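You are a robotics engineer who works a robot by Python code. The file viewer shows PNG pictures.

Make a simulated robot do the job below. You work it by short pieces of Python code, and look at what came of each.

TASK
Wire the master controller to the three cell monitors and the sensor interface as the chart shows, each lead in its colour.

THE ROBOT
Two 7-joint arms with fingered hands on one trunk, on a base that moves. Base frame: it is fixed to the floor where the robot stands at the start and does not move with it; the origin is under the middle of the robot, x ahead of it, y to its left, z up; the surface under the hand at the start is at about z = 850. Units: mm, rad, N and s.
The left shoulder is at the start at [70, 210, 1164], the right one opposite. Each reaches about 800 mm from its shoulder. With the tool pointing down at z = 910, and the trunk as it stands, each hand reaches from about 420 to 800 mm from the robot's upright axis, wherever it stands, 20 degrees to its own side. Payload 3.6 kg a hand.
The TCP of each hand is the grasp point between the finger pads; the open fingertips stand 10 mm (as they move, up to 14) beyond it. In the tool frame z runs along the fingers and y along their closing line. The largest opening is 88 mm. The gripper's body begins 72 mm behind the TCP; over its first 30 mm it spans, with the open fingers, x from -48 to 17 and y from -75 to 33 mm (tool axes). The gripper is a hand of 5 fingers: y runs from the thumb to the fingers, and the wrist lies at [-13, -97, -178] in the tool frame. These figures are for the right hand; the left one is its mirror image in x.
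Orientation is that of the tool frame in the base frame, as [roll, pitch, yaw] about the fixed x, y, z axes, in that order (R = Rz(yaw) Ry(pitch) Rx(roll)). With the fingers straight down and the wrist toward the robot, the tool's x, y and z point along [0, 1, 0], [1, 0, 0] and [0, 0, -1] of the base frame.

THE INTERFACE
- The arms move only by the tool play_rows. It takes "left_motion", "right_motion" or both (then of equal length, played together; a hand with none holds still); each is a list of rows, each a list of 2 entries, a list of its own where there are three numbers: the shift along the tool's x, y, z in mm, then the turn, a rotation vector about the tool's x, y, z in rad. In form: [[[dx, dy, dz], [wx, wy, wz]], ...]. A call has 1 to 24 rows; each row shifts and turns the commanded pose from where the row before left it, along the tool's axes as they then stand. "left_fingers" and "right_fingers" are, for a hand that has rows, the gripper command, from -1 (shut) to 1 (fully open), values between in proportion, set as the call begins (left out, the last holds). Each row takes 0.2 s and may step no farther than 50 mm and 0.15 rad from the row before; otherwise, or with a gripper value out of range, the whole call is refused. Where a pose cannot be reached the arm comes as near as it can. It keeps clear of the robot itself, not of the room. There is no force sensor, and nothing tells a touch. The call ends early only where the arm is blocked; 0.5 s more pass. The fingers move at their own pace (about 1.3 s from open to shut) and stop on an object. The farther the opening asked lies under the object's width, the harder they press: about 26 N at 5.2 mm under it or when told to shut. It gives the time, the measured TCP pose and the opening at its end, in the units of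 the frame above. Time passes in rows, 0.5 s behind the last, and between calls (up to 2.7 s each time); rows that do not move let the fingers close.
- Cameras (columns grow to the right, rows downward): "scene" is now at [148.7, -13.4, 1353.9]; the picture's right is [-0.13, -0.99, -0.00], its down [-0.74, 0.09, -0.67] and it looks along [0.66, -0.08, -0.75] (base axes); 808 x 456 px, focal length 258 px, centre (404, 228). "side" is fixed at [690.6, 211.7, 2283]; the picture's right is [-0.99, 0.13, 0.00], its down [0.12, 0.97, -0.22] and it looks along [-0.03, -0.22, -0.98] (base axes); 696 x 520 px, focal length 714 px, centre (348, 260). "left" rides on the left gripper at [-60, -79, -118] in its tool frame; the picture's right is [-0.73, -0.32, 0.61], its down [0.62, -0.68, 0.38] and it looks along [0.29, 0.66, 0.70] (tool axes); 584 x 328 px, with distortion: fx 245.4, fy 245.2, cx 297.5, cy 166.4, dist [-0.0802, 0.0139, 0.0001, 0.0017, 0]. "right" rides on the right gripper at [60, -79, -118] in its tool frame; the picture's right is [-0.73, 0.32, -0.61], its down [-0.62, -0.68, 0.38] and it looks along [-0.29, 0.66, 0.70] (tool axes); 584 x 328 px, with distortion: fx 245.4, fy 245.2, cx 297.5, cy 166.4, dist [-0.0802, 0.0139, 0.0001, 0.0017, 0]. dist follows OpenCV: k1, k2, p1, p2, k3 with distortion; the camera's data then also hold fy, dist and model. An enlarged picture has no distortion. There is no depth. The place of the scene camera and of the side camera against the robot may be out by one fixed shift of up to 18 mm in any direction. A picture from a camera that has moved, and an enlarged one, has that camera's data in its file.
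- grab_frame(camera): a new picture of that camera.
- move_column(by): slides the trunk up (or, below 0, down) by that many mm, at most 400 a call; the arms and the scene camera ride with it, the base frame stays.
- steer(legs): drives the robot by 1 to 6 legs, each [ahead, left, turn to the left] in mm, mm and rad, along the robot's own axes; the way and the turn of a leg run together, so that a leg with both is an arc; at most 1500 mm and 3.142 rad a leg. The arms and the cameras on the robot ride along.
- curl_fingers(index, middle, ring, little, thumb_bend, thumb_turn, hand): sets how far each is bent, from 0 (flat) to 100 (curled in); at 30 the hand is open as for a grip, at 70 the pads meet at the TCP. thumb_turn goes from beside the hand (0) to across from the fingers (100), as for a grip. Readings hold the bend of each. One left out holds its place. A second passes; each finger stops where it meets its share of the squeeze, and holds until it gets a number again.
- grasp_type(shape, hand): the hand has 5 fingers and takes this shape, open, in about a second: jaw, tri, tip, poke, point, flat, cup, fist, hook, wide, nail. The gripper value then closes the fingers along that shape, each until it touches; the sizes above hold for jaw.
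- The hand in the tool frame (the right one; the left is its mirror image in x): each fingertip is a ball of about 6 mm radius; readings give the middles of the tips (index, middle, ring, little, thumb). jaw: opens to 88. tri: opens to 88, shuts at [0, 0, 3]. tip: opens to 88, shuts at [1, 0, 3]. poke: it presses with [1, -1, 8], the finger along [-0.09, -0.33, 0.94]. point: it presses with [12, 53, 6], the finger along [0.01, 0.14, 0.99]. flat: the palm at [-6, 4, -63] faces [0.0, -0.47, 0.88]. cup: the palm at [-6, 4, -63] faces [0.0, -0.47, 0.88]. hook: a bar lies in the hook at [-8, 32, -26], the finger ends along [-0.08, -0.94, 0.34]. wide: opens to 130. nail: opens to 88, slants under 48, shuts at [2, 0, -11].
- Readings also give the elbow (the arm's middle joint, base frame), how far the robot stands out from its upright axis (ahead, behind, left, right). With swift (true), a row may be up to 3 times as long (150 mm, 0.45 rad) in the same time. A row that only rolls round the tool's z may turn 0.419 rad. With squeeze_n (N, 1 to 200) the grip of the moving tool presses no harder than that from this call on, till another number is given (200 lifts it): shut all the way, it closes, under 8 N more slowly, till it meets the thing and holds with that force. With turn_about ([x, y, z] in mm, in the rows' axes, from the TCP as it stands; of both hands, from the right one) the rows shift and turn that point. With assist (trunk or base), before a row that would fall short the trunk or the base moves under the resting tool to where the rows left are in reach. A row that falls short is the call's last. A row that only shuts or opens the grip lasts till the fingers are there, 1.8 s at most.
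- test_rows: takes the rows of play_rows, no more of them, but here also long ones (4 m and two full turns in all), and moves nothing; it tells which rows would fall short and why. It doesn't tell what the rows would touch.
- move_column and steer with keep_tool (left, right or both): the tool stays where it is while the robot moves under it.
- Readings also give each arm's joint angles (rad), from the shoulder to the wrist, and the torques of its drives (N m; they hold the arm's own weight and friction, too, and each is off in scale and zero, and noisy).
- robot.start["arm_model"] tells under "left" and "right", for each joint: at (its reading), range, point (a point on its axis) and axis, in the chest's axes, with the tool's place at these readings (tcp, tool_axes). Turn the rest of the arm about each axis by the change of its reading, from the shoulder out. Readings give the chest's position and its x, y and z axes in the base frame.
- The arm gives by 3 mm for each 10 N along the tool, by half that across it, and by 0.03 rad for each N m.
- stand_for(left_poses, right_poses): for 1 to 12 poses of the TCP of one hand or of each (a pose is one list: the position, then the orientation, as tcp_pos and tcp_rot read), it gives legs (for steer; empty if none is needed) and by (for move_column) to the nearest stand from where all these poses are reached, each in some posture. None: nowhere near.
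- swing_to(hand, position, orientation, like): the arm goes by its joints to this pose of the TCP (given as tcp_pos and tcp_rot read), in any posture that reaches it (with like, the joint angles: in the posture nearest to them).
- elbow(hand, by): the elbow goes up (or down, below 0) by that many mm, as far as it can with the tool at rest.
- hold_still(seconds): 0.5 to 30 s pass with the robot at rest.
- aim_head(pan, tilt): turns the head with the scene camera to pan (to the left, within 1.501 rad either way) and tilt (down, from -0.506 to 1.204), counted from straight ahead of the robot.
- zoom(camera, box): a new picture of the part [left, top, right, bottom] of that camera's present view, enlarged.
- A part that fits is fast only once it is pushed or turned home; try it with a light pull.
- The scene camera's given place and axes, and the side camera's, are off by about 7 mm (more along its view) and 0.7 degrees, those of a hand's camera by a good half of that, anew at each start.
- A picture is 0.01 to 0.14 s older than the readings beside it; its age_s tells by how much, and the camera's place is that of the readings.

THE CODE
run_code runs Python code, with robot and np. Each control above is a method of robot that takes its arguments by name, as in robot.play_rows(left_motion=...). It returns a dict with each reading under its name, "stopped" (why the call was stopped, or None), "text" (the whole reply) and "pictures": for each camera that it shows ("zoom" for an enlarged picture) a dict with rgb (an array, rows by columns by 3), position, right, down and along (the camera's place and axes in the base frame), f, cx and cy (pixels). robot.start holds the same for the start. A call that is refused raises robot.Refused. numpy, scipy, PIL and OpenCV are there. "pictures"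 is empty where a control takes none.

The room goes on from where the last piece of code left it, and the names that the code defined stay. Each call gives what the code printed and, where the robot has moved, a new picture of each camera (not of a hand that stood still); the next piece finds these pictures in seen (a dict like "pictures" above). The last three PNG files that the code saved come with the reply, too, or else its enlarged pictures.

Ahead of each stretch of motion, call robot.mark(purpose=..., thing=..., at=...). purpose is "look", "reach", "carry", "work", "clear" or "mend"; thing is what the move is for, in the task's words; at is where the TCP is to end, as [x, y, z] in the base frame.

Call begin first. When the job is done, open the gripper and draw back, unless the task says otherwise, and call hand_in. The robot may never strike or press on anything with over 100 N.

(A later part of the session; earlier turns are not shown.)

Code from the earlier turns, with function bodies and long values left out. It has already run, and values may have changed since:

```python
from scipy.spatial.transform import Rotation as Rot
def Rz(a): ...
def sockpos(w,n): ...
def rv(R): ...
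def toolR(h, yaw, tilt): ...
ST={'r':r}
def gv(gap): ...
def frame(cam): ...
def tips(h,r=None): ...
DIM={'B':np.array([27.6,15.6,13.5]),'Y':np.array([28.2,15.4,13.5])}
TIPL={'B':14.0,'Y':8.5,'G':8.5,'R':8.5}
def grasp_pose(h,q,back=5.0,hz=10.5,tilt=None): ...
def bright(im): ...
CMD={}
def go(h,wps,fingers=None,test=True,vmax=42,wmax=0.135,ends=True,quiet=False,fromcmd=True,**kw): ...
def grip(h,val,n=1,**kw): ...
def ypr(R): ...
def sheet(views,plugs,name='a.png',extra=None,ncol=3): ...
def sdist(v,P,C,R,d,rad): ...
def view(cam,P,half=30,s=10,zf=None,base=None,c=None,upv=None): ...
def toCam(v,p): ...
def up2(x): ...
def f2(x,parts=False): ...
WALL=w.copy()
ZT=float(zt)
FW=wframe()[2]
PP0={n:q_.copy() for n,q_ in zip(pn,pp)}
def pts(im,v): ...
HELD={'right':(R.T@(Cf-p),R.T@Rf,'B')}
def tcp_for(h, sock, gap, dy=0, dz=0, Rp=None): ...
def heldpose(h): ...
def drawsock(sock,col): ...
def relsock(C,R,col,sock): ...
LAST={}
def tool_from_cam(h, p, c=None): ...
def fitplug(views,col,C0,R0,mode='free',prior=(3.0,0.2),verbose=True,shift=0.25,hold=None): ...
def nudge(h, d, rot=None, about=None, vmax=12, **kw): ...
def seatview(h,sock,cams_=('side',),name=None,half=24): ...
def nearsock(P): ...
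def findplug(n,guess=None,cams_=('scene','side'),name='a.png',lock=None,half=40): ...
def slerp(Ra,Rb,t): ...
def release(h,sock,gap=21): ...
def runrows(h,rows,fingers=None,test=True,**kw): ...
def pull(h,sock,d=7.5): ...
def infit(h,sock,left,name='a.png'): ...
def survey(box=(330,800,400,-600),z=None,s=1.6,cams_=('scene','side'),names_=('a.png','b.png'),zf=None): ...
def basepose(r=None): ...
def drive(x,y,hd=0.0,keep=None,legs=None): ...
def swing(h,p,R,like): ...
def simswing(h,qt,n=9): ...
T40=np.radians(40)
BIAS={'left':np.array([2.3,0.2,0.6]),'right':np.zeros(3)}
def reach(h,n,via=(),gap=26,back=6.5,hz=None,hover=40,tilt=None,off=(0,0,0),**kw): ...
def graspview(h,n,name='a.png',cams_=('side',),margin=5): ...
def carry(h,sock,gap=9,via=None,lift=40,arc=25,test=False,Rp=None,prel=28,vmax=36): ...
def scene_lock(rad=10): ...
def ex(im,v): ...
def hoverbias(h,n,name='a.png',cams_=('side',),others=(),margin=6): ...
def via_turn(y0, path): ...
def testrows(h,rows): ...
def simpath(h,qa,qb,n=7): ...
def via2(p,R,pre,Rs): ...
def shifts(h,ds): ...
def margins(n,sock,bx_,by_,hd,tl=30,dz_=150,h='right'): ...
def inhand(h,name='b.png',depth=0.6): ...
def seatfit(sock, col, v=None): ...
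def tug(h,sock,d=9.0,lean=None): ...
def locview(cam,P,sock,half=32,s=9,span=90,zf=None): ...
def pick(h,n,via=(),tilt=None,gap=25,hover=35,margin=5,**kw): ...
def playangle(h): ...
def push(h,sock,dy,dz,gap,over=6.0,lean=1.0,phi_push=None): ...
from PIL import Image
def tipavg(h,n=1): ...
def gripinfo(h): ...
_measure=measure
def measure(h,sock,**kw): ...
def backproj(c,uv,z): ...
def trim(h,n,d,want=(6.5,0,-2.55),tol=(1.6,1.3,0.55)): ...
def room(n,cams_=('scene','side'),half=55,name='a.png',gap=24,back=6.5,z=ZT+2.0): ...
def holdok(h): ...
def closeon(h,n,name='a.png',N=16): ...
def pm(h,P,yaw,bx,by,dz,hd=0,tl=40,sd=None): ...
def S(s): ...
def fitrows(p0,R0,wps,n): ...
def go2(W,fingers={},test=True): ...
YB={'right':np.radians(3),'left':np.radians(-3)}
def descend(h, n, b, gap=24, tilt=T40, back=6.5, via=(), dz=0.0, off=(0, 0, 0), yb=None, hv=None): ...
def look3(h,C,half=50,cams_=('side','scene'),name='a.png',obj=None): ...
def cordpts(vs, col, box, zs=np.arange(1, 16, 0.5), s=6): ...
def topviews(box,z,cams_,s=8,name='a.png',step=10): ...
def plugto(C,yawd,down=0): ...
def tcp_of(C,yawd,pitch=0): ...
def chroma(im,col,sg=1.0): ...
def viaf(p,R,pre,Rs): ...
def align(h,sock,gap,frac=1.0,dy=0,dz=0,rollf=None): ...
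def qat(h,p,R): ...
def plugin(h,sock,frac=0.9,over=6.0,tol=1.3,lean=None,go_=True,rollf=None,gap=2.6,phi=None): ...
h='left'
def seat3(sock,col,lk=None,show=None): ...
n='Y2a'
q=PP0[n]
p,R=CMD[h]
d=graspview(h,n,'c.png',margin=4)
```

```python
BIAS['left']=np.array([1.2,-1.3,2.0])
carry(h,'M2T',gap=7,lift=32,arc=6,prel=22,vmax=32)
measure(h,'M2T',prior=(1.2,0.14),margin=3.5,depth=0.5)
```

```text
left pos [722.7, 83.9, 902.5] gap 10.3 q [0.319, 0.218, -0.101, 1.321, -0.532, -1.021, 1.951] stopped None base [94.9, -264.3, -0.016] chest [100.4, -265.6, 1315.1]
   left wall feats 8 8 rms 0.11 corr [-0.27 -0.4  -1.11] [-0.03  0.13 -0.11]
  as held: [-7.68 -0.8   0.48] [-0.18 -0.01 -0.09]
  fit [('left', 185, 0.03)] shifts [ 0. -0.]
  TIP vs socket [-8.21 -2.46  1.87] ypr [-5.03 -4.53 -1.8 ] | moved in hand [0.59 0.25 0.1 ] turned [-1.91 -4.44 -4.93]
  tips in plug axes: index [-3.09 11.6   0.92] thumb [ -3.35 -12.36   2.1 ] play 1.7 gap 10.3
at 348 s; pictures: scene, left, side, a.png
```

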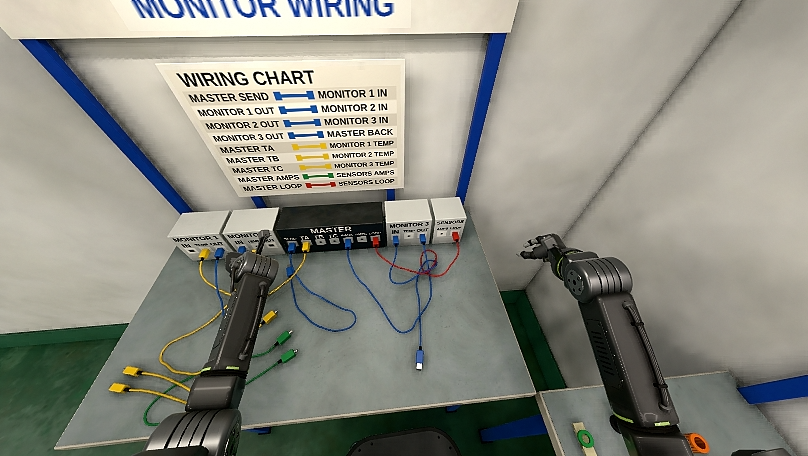

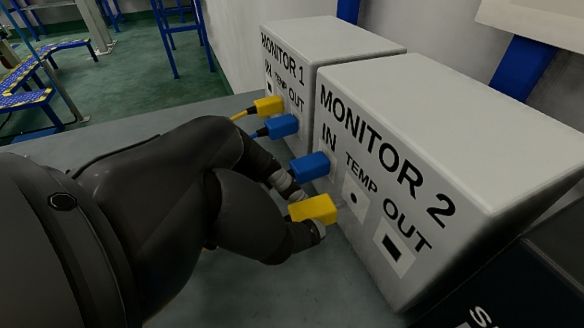

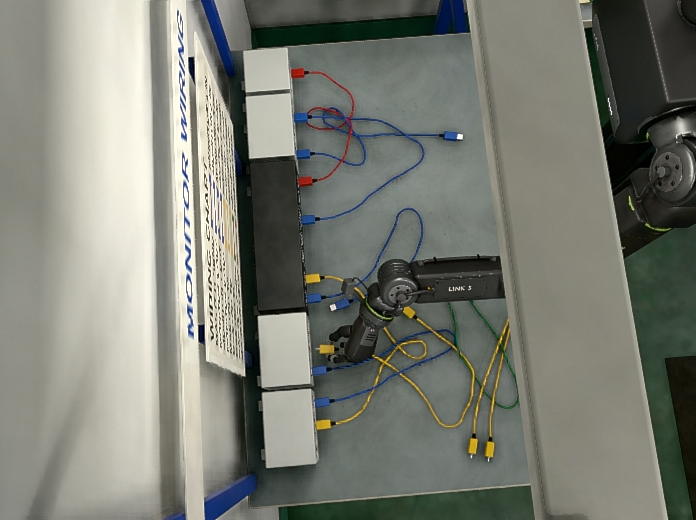

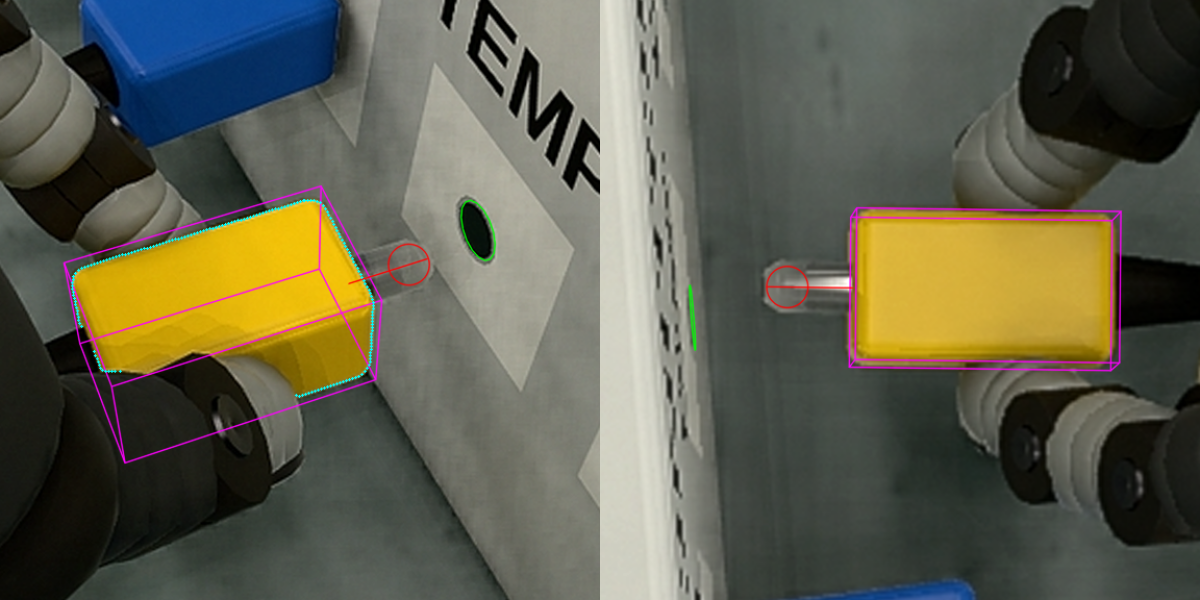

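```python
def align(h,sock,gap,frac=1.0,dy=0,dz=0,rollf=None,yawb=0.0):
    C,R,col=LAST['C'],LAST['R'],HELD[h][2]; tip=C+R[:,0]*(DIM[col][0]/2+TIPL[col])
    Rd=Rz(WALL[3]); w=Rd.T@rv(Rd@R.T); rf=frac if rollf is None else rollf
    Q=Rot.from_rotvec(Rd@(w*np.array([rf,frac,frac])+[0,0,np.radians(yawb)])).as_matrix(); goal=sockpos(WALL,sock)+Rd@np.array([-gap,dy,dz])
    pw=LAST['pw']; pnew=goal+Q@(pw-tip); p,Rc=CMD[h]
    return p+(pnew-pw),Q@Rc
Pn,Rn=align(h,'M2T',2.2,1.0,yawb=1.2); go(h,[(Pn,Rn)],wmax=0.09,vmax=8)
e,a=measure(h,'M2T',depth=0.4,name='b.png',prior=(0.9,0.06),margin=2.2)
if a[0]>-1.5: plugin(h,'M2T',go_=False,lean=1.0,phi=-2.0)
```

```text
left pos [728.6, 81.6, 902.9] gap 9.9 q [0.422, 0.206, -0.18, 1.211, -0.585, -1.176, 2.03] stopped None base [94.9, -264.3, -0.016] chest [100.5, -265.7, 1314.9]
  err [-1.11 -2.56  1.01] [-0.04  0.19 -0.07] 2 rows
   left wall feats 8 8 rms 0.11 corr [ 0.62 -0.67 -2.29] [-0.03  0.24 -0.12]
  as held: [-1.99  0.02  0.06] [ 1.34 -0.05 -0.  ]
  fit [('left', 181, 0.03)] shifts [-0.  0.]
  TIP vs socket [-1.74  0.31  0.22] ypr [ 2.   -0.44 -1.32] | moved in hand [-0.21  0.02  0.15] turned [-1.32 -0.4   0.65]
  tips in plug axes: index [-3.21 11.59  1.21] thumb [ -3.74 -12.38   1.84] play 3.0 gap 9.9
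  play 3.0 roll by -5.0
left pos [742.1, 81.6, 902.4] gap 9.0 q [0.513, 0.168, -0.157, 1.079, -0.597, -1.182, 2.089] stopped None base [94.7, -264.3, -0.014] chest [96.3, -265.7, 1316.0]
  give [-5.23 -0.67  0.16] torques [18.13, 0.55, 0.03, 6.82, -0.64, 2.45, 0.38] tips [0.2, 12.0, 3.4] [1.3, -9.9, 1.8]
  seat M2T: out by -0.77 mm, side 0.10, skew -0.2 deg (208 pts)
at 352 s; pictures: scene, left, side, b.png, a.png
```

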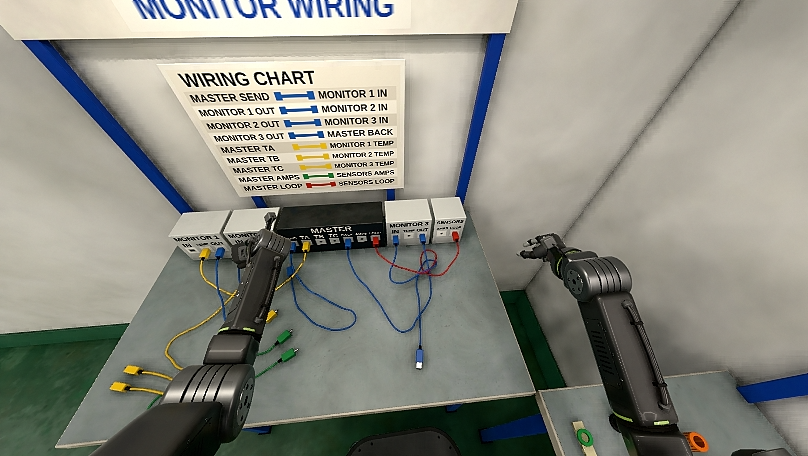

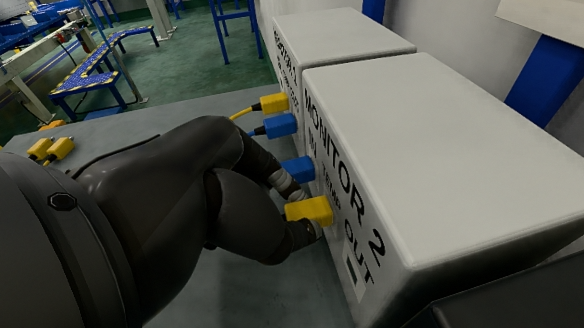

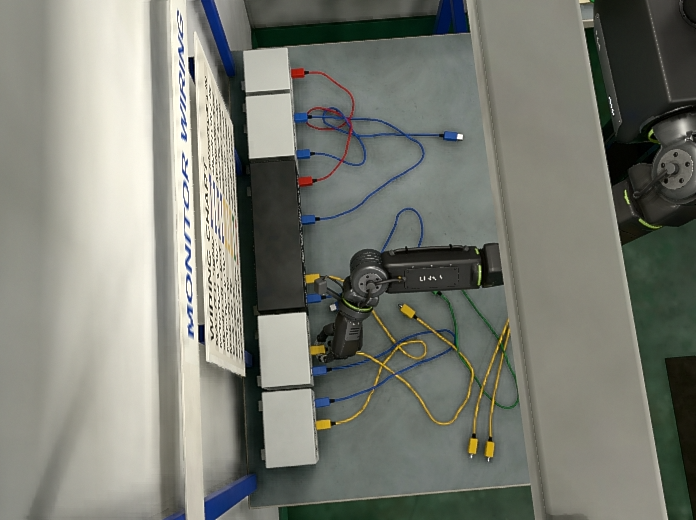

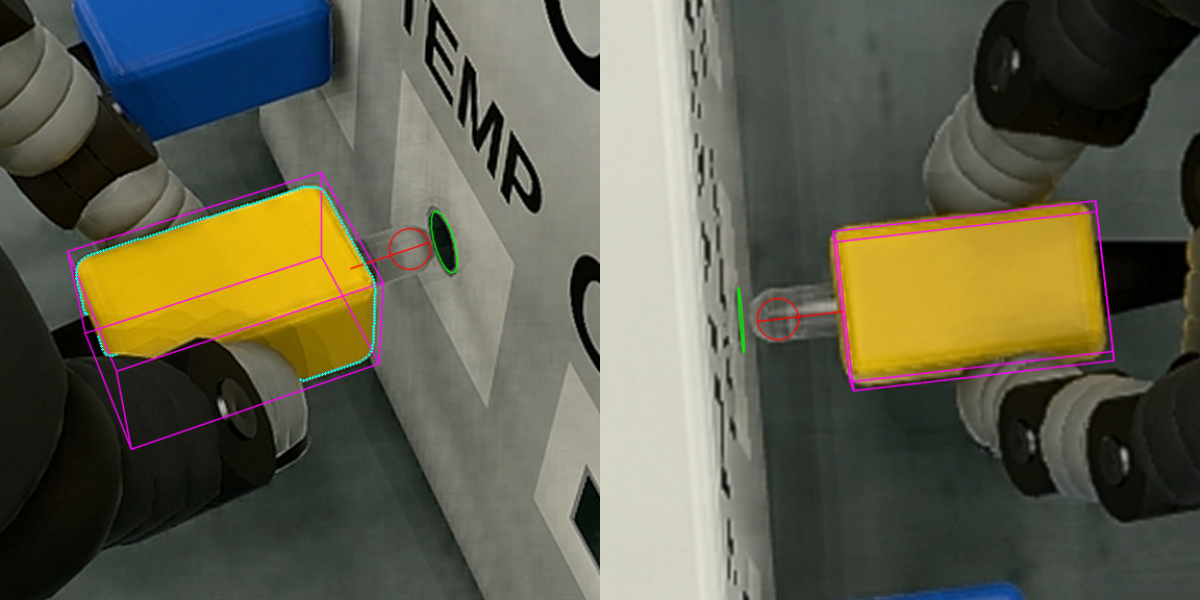

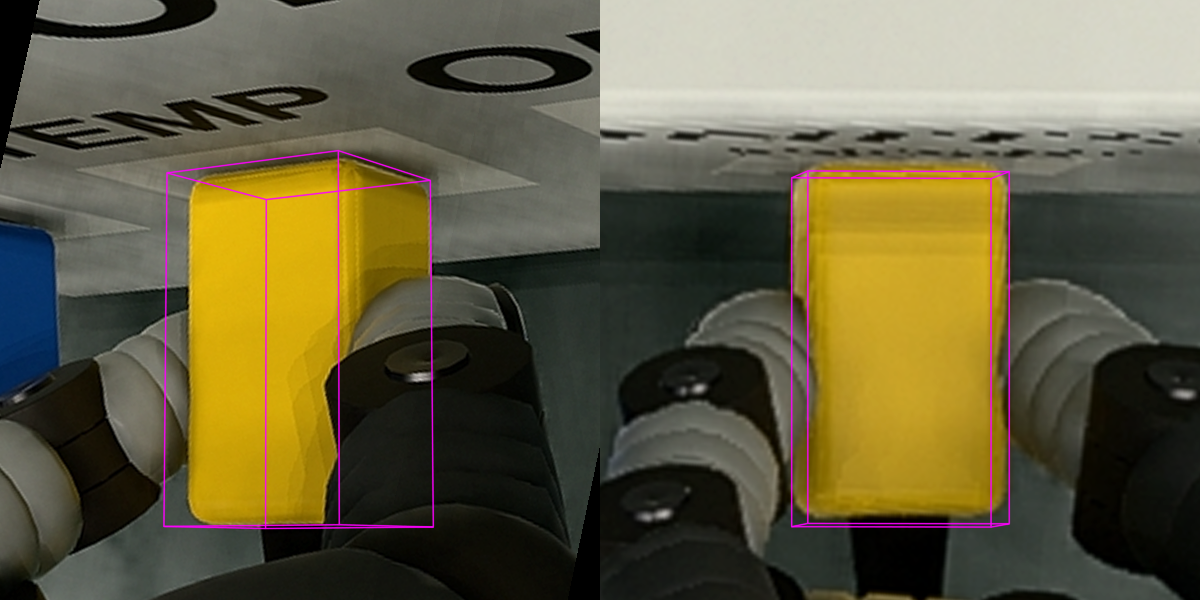

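```python
tug(h,'M2T',d=9.3,lean=0.8)
findplug('Y2b',guess=(566,15,-50),cams_=('side',),name='b.png')
def longtest(h,wps):
    p,R=CMD[h]; rows=[]
    for pn,Rn in wps: rows.append([(R.T@(pn-p)).tolist(),rv(R.T@Rn).tolist()]); p,R=pn,Rn
    return robot.test_rows(**{h+'_motion':rows})['text'].split('\n')[0:3]
q=PP0['Y2b']; p,R=CMD[h]
for tl in (44,40,36,32):
    Pg,Rg=grasp_pose(h,q,6,9.5,np.radians(45)); Rs=toolR(h,WALL[3]+np.radians(2),np.radians(tl)); Ps=sockpos(WALL,'TB')-FW*32+[0,0,3]
    print(tl,longtest(h,[(p-FW*25+[0,0,42],R),(Pg+[0,0,30],Rg),(Pg,Rg),(Pg+[0,0,50],Rg),(Ps-FW*22+[0,0,10],Rs),(Ps,Rs),(Ps+FW*18,Rs)])[0])
```

```text
left pos [740.6, 82.2, 903.2] gap 8.5 q [0.482, 0.171, -0.152, 1.129, -0.593, -1.19, 2.079] stopped None base [95.1, -264.3, -0.016] chest [101.1, -265.1, 1314.6]
  give [ 2.55 -0.94  0.96] torques [12.21, 2.59, 1.3, 4.92, -0.54, -0.1, 0.1] tips [0.2, 12.0, 3.4] [-1.3, -10.1, 2.5]
  seat M2T: out by -0.57 mm, side -0.68, skew 2.1 deg (206 pts)
  fit [('side', 244, 0.09)] shifts [-0.01 -0.01]
Y2b [560.67  25.7  857.38] yaw -44.9 | free fit [560.64  25.82 857.69] [-45.26   2.9    1.03]
44 every row is in reach
40 every row is in reach
36 every row is in reach
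32 every row is in reach
at 352 s; pictures: scene, side, c.png, b.png
```

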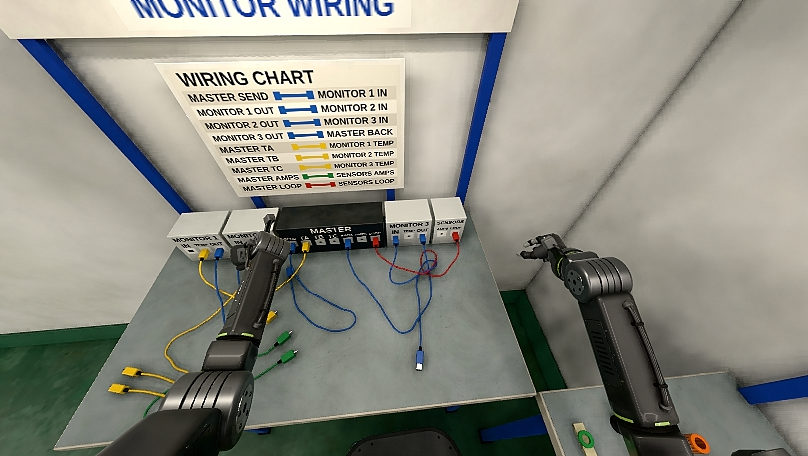

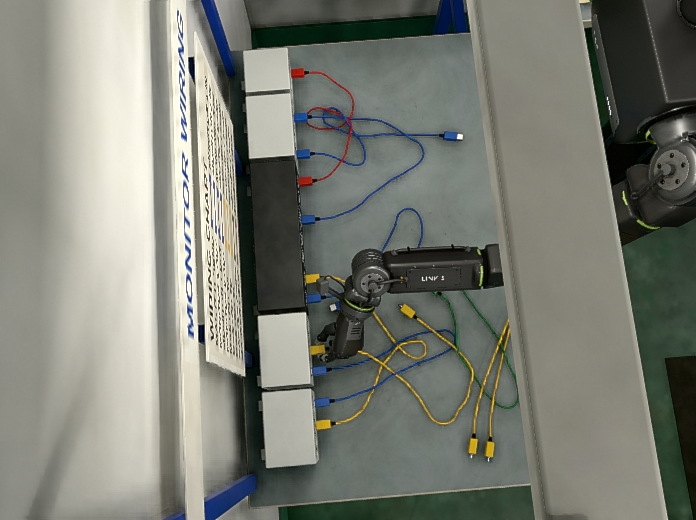

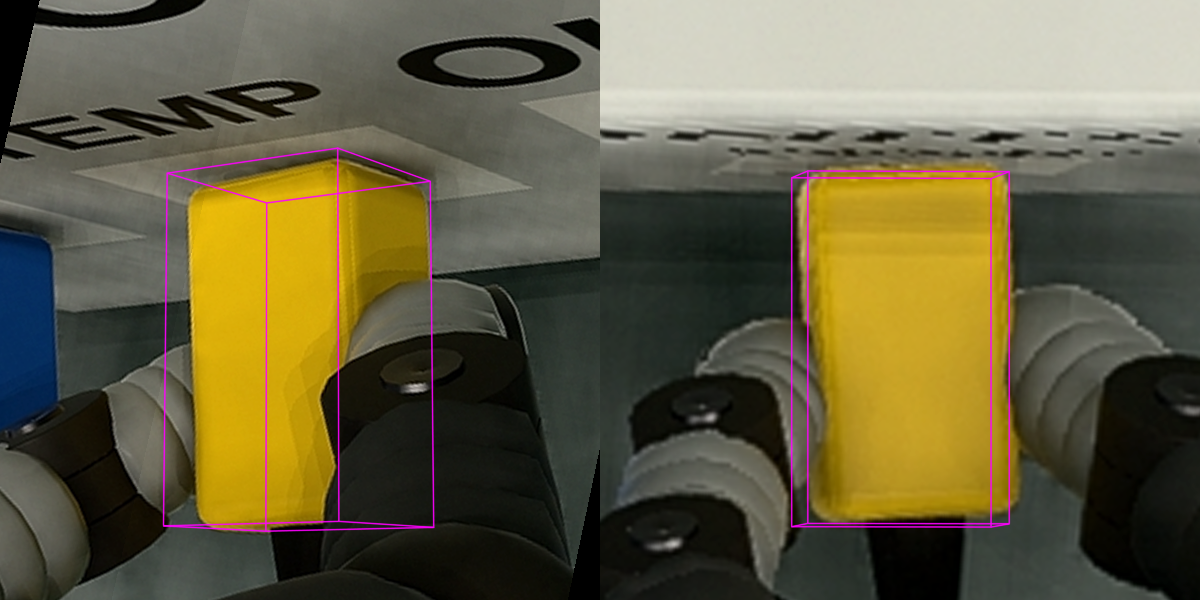

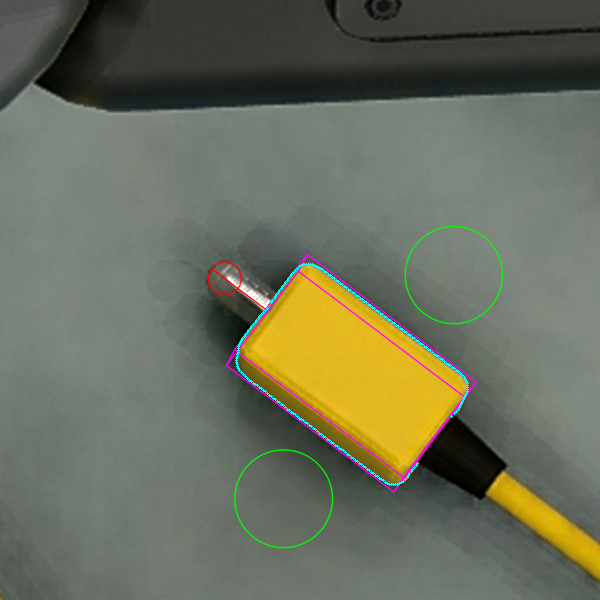

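```python
import inspect
print(PP0.keys()); print({k:np.r_[v[:2],np.degrees(v[2])].round(1) for k,v in PP0.items()})
print(CMD['left'][0],CMD['right'][0],basepose())
o=survey()
```

```text
dict_keys(['Y1a', 'Y1b', 'B1a', 'B1b', 'Y2a', 'Y2b', 'Ga', 'Gb', 'Y3a', 'Y3b', 'B2a', 'B2b', 'B3a', 'B3b', 'B4a', 'B4b', 'Ra', 'Rb'])
{'Y1a': array([675.7,  35.2, -95.2]), 'Y1b': array([632.5,  40.7, -99. ]), 'B1a': array([610.3, 225.6,  54. ]), 'B1b': array([592.5, 272.3,  45.2]), 'Y2a': array([590.6,  66.3, -43.5]), 'Y2b': array([560.7,  25.7, -44.9]), 'Ga': array([507.1, 102.3, -62. ]), 'Gb': array([460.7, -43.3, -72.7]), 'Y3a': array([482.6, 297.2,  59.7]), 'Y3b': array([444.8, 310.1,  69.6]), 'B2a': array([711.6, -52.5,  49.1]), 'B2b': array([688.8,  -5.3,  13.2]), 'B3a': array([ 607.3, -289.6,   64.3]), 'B3b': array([ 567.6, -272.4,   67.3]), 'B4a': array([ 418.2, -332.3,  157.5]), 'B4b': array([ 412. , -371.4,  157.6]), 'Ra': array([ 441.1, -434.7,  183.2]), 'Rb': array([ 426.8, -449. ,  203.5])}
[738.1   83.25 902.24] [ 581.8 -608.4 1001. ] [  95.1  -264.3    -0.02]
at 352 s; pictures: a.png, b.png
```

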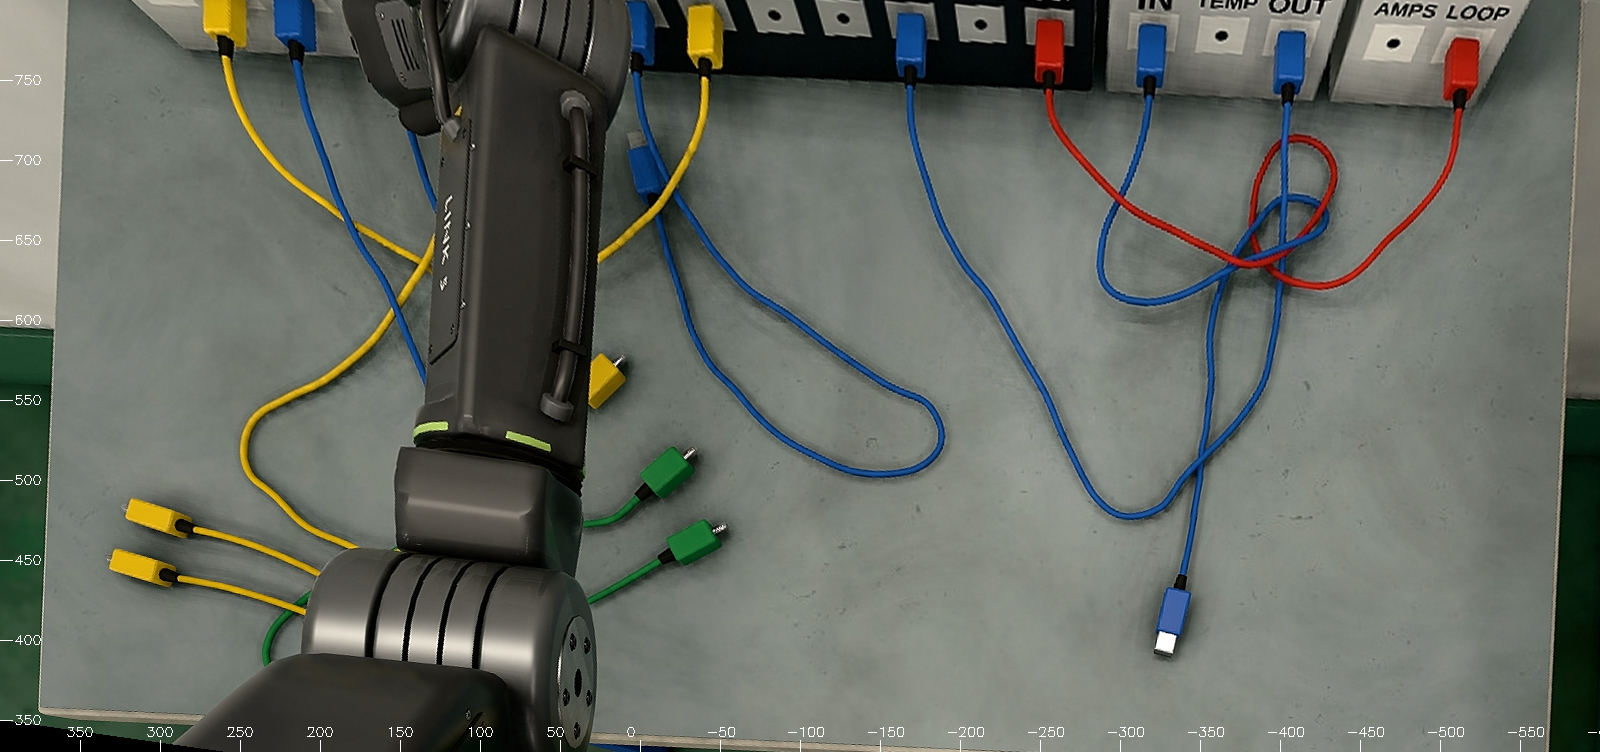

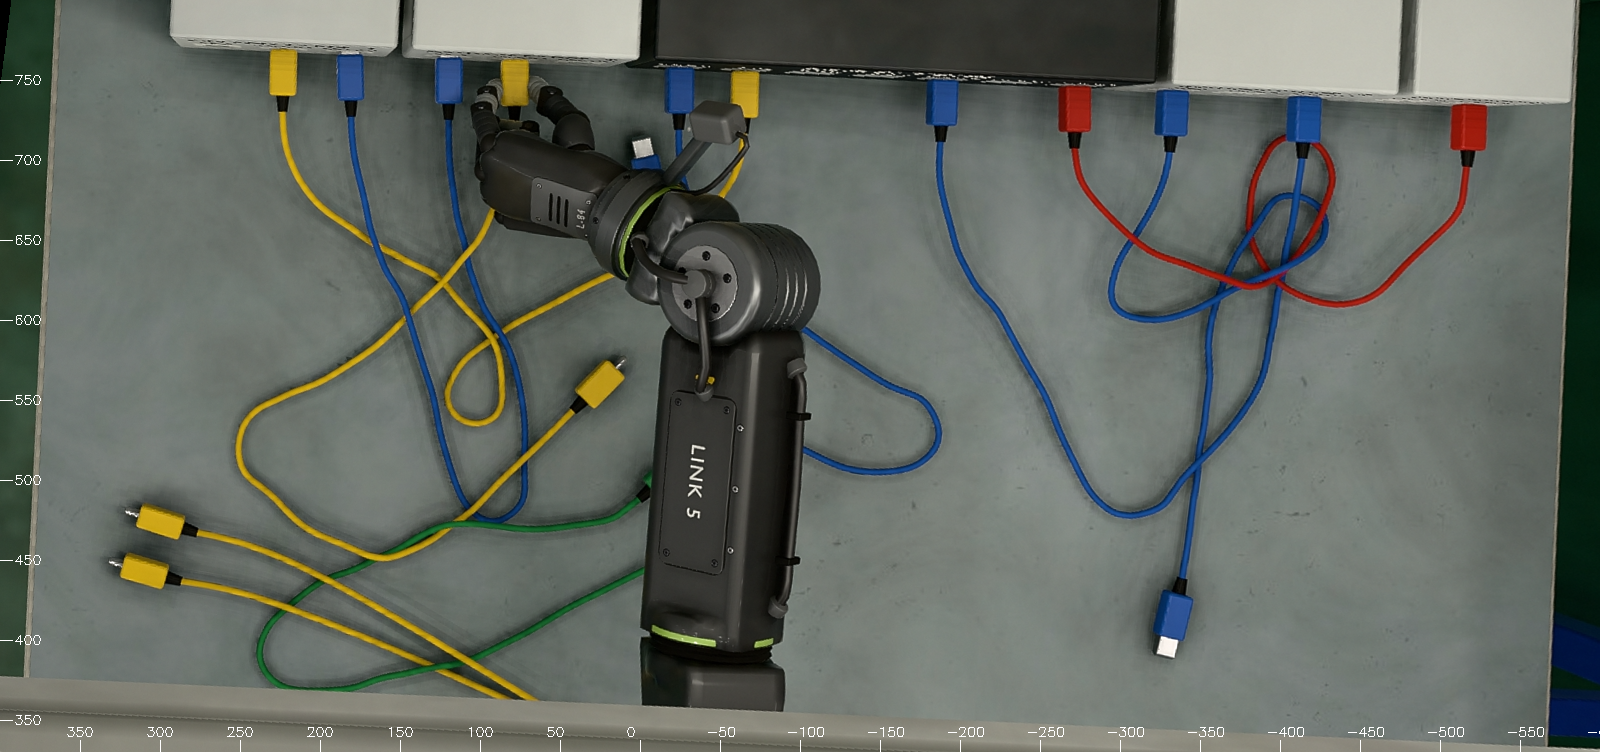

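```python
topviews((420,530,200,50),3,('side',),s=8,name='a.png')
b=frame('side'); v=view('side',np.array([465,135,ZT+3]),60,8); Image.fromarray(bright(v['rgb'])).save('b.png')
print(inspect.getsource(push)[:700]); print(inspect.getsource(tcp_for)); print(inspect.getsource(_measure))
```

```text
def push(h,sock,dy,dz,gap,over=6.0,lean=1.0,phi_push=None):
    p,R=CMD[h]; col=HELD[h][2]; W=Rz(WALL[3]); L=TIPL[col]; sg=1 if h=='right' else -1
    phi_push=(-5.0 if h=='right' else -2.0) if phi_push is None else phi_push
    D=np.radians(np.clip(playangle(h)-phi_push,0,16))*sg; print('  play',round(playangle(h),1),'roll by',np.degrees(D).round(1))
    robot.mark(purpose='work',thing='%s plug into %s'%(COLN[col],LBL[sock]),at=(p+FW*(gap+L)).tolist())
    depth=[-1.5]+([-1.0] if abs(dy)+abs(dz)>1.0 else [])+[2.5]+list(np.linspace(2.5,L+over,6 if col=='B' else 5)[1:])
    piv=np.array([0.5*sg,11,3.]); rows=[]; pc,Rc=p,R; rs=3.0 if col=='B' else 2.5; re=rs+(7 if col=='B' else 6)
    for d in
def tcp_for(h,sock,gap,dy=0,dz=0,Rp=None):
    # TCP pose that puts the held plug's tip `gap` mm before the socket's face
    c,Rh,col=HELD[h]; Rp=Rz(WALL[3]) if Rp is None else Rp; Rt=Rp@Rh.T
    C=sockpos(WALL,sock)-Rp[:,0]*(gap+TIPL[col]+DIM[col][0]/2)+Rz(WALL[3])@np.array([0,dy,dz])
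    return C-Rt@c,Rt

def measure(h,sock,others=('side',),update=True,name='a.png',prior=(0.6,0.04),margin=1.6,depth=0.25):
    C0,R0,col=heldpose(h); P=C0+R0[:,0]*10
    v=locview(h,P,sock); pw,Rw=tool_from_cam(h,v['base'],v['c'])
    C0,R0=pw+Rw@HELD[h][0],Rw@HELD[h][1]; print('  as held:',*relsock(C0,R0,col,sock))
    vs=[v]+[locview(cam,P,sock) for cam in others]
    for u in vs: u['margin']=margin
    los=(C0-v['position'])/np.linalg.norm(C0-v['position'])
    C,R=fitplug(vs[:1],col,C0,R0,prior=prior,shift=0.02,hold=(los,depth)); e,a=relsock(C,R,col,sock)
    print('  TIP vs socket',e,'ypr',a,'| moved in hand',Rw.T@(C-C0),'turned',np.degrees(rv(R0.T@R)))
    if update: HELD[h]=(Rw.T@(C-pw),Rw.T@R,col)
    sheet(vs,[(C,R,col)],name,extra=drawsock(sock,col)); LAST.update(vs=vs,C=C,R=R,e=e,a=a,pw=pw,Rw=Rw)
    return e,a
at 352 s; pictures: a.png, b.png
```

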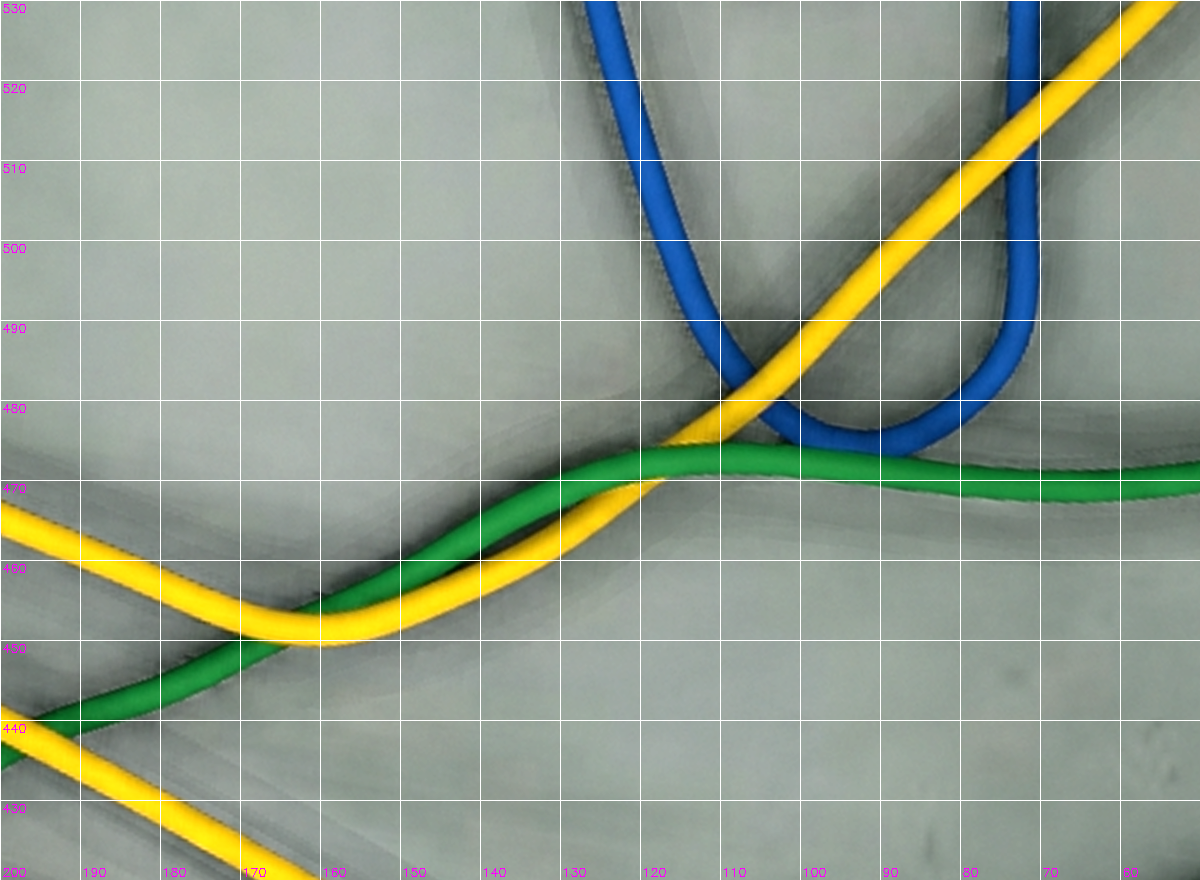

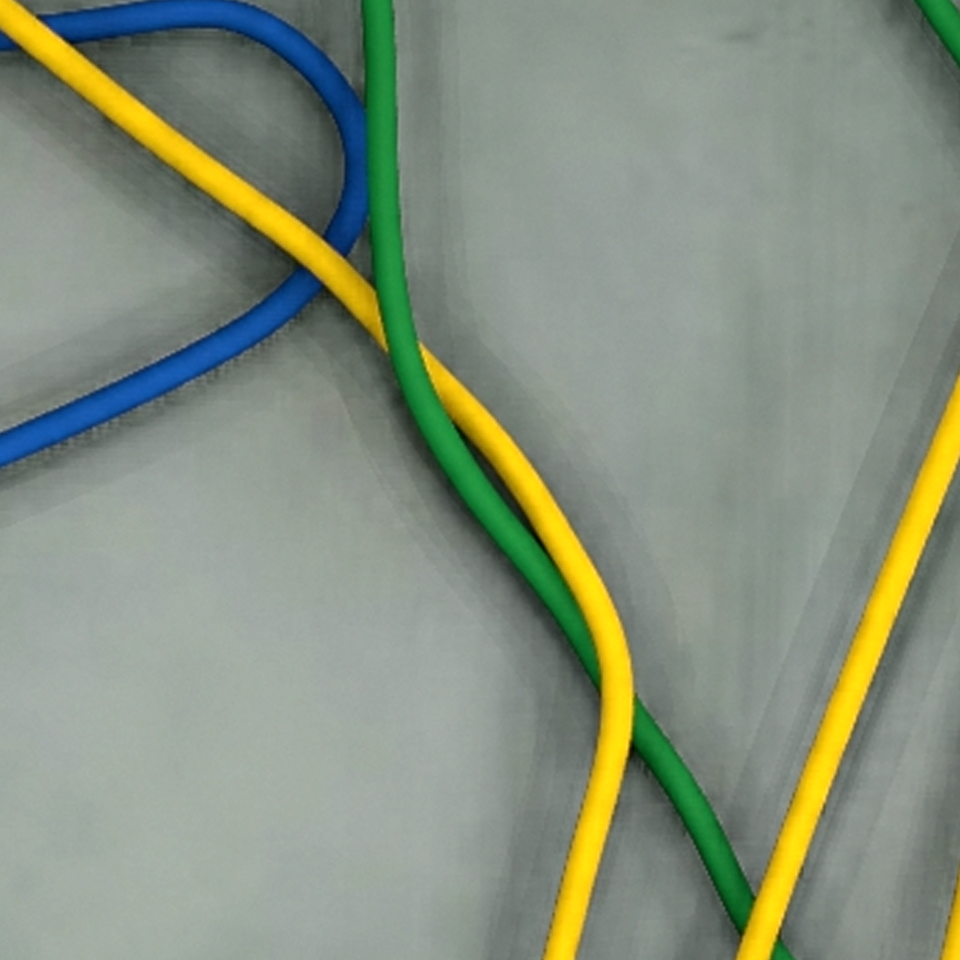

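```python
findplug('Y2b',name='c.png')
T44=np.radians(44)
via=release('left','M2T')
q=PP0['Y2b']; Rg=toolR('left',q[2]+YB['left'],T44)
p1,R1=via[-1]; mid=np.array([625,48,935.])
descend('left','Y2b',np.array([1,-1,0.8]),gap=24,tilt=T44,via=via+[(mid,slerp(R1,Rg,0.65))],dz=-0.3)
d=graspview('left','Y2b'); print(ST['r']['left_joint angles'])
seatfit('M2T','Y')
```

```text
scene feats 35 rms 0.05 corr [-0.19  0.18 -0.63] [-0.01 -0.   -0.  ]
  fit [('scene', 263, 0.1), ('side', 245, 0.09)] shifts [-0.03 -0.08  0.05 -0.03]
Y2b [560.63  25.69 857.38] yaw -45.1 | free fit [560.61  25.75 857.28] [-45.02   1.59   0.95]
released gap 22.3 [739.4, 81.3, 903.5]
left pos [555.1, 28.9, 857.9] gap 25.6 q [-0.323, 0.616, -0.138, 1.782, 0.073, -0.447, 1.578] stopped None base [94.8, -264.3, -0.016] chest [98.9, -263.4, 1316.5]
  fit [('left', 196, 0.05)] shifts [ 0. -0.]
  plug in tool [-2.69  0.09  6.36] | plug minus TCP (plug axes) [ 6.35 -0.23 -2.72] | seen minus known [-0.94 -0.05 -1.38] dyaw -0.2
[-0.323, 0.616, -0.138, 1.782, 0.073, -0.447, 1.578]
  seat M2T: out by -0.36 mm, side -0.89, skew 2.6 deg (305 pts)
at 357 s; pictures: scene, left, side, c.png, a.png
```

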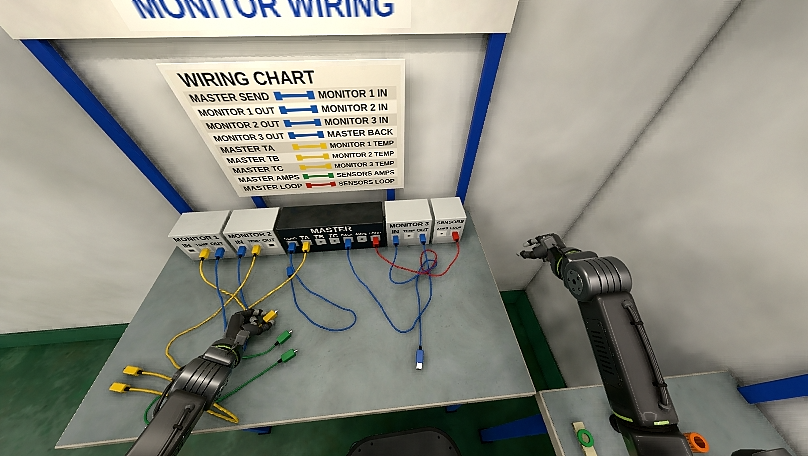

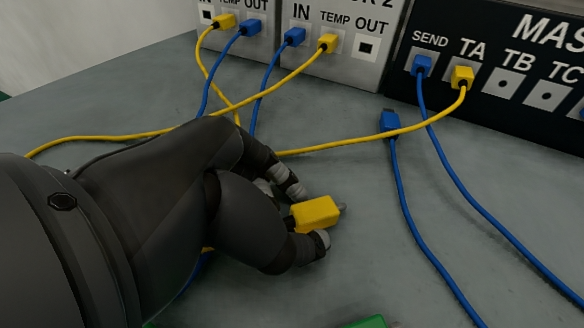

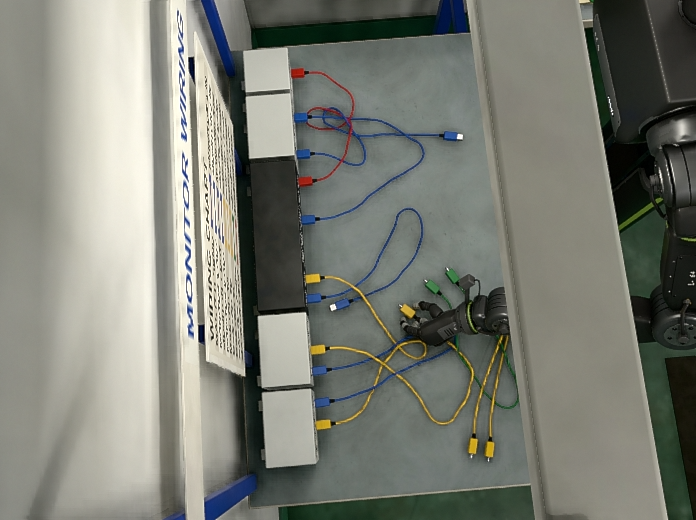

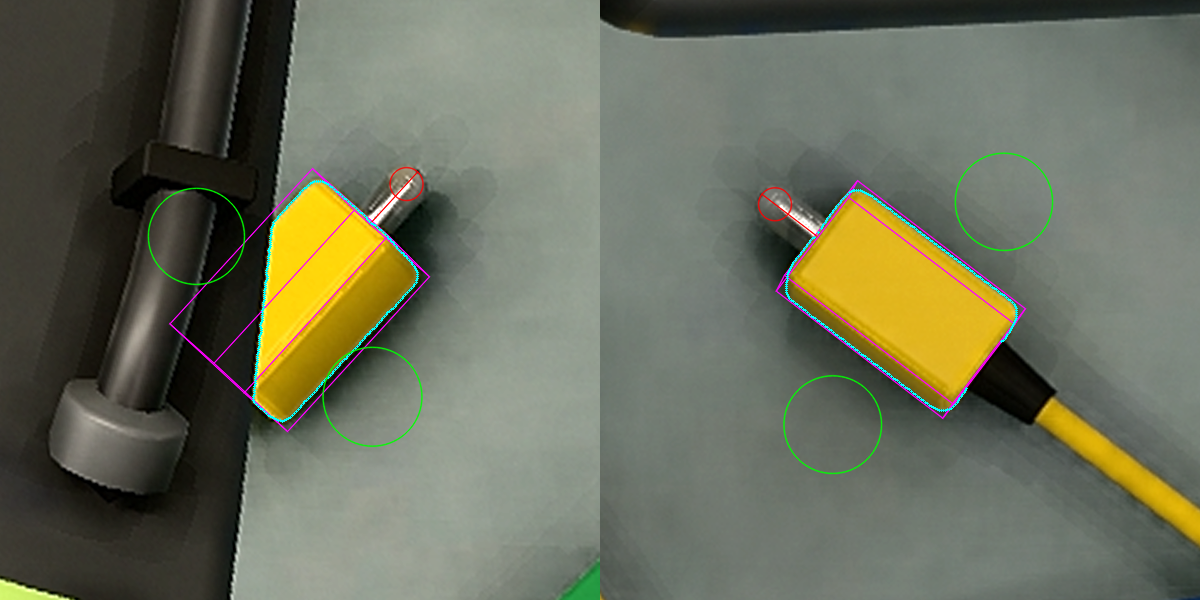

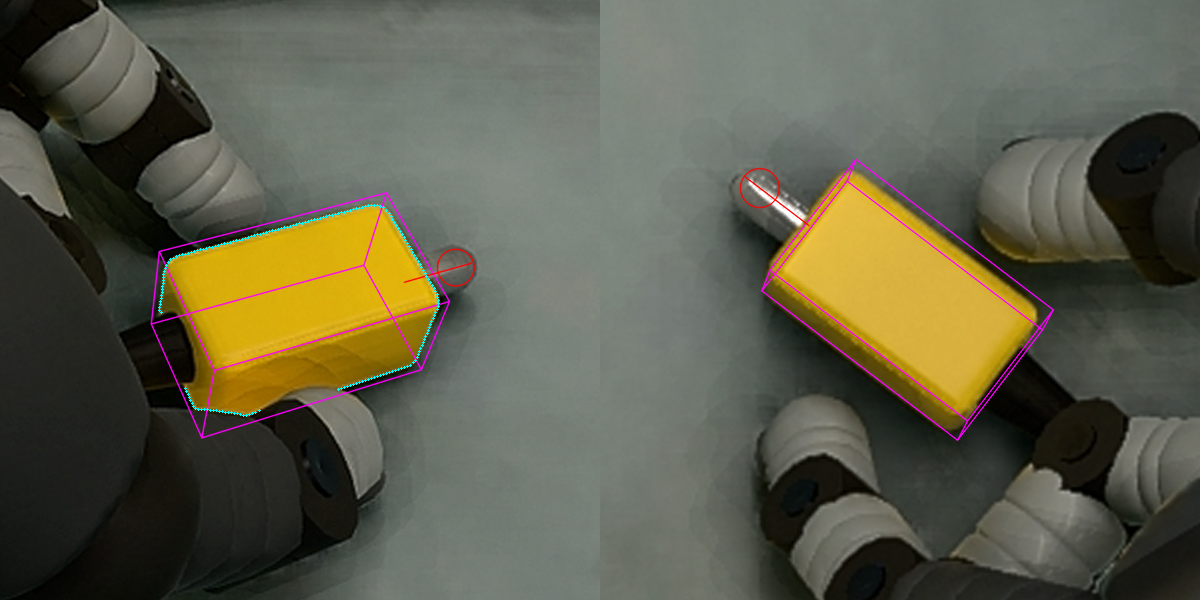

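```python
trim('left','Y2b',d,want=(6.3,-0.1,-2.0),tol=(1.6,1.3,0.5))
closeon('left','Y2b',N=25)
lk=scene_lock(); vs,ob=seat3('M2T','Y',lk); sheet(vs,[ob],'b.png')
```

```text
err [ 0.03 -1.77  1.86] [-0.16 -0.    0.1 ] 1 rows
gap 7.0 tips [0.5, 12.4, 3.4] [-1.0, -12.2, 3.6] pos [555.1, 30.3, 859.8] None
  fit [('left', 184, 0.04)] shifts [-0.  0.]
  held [-2.13  0.94  6.69] was [-3.15  0.23  5.81] turned [-0.64  1.29  1.01]
  tips in plug axes: index [-3.44 11.71  0.42] thumb [ -3.87 -12.92   1.24] play 2.8 gap 7.0
  scene feats 39 rms 0.06 corr [-0.22  0.31 -0.55] [-0.   -0.   -0.01]
M2T front face vs socket [ 0.24 -0.13 -0.23] ypr [ 2.69 -0.08 -1.94]
at 359 s; pictures: scene, left, side, a.png, b.png
```

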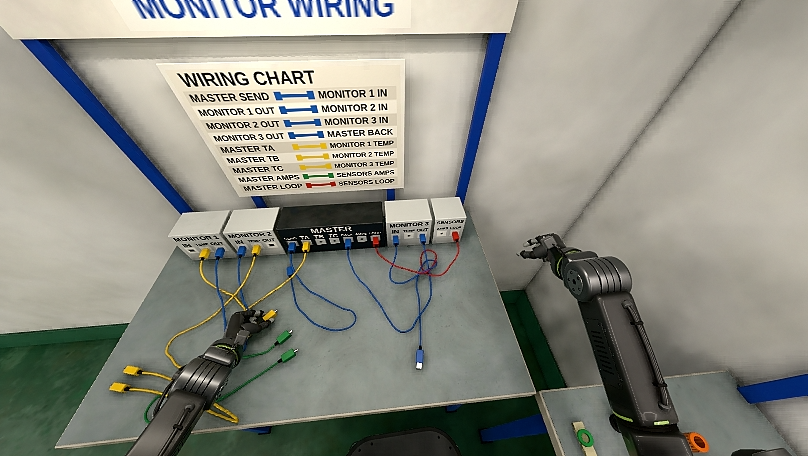

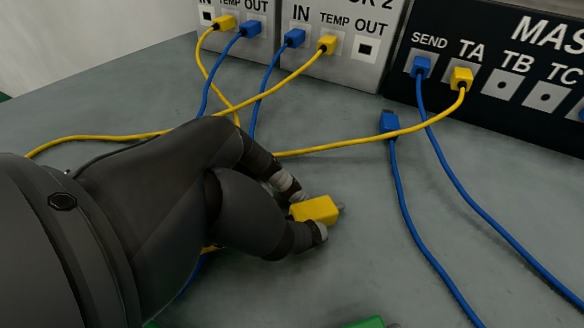

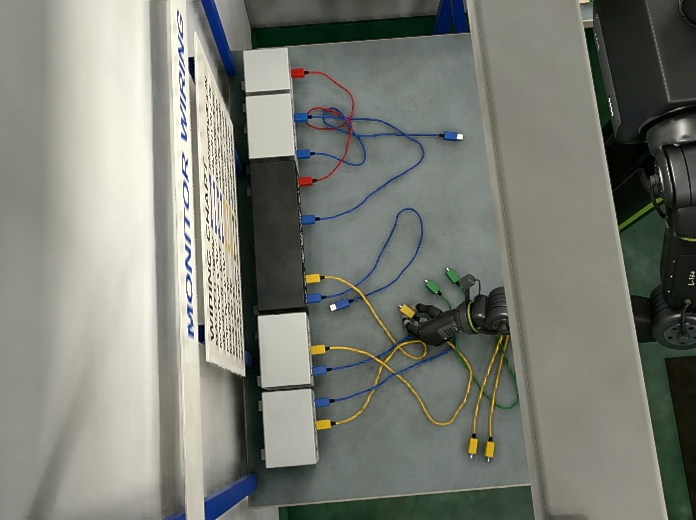

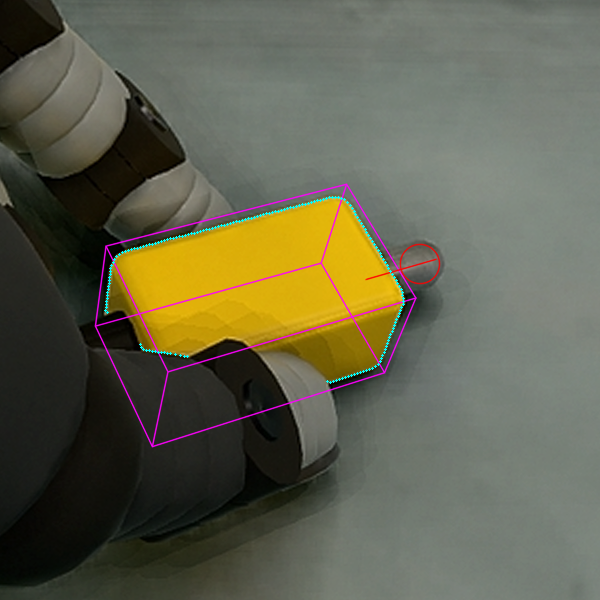

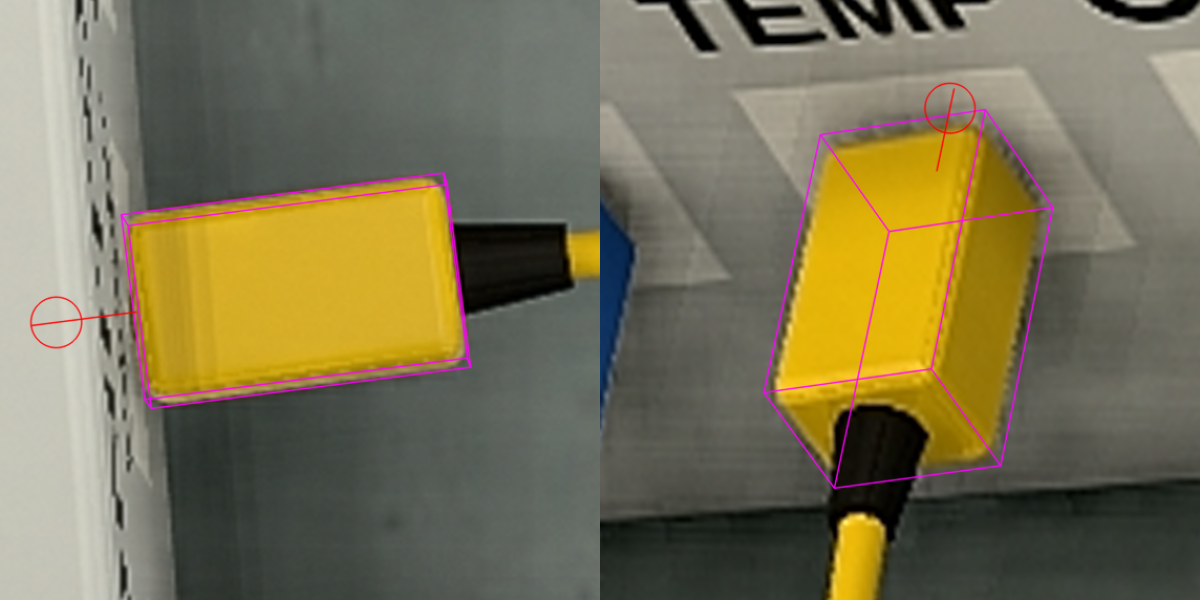

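```python
holdok('left')
def via(p,R,pre,Rs):
    return [(p+[8,-7,32],R),(np.array([625,-48,920.]),slerp(R,Rs,0.55)),(pre-FW*14+[0,4,6],slerp(R,Rs,0.97))]
carry('left','TB',gap=8,via=via,prel=24,vmax=32)
e,a=measure('left','TB',prior=(1.2,0.14),margin=3.5,depth=0.5)
```

```text
left pos [714.6, -96.3, 903.4] gap 7.2 q [0.316, -0.019, -0.363, 1.316, -0.817, -1.183, 2.279] stopped None base [94.9, -264.3, -0.016] chest [99.9, -266.3, 1314.8]
   left wall feats 10 10 rms 0.03 corr [-0.25 -0.59 -0.96] [0.01 0.18 0.05]
  as held: [-7.86 -0.87  0.33] [-0.16  0.16 -0.04]
  fit [('left', 177, 0.03)] shifts [ 0. -0.]
  TIP vs socket [-8.2  -2.17  1.18] ypr [-3.59 -2.34 -3.24] | moved in hand [ 0.31  0.06 -0.09] turned [-3.26 -2.4  -3.5 ]
  tips in plug axes: index [-3.63  9.49  0.78] thumb [ -2.72 -11.79   1.45] play 2.7 gap 7.2
at 362 s; pictures: scene, left, side, a.png
```

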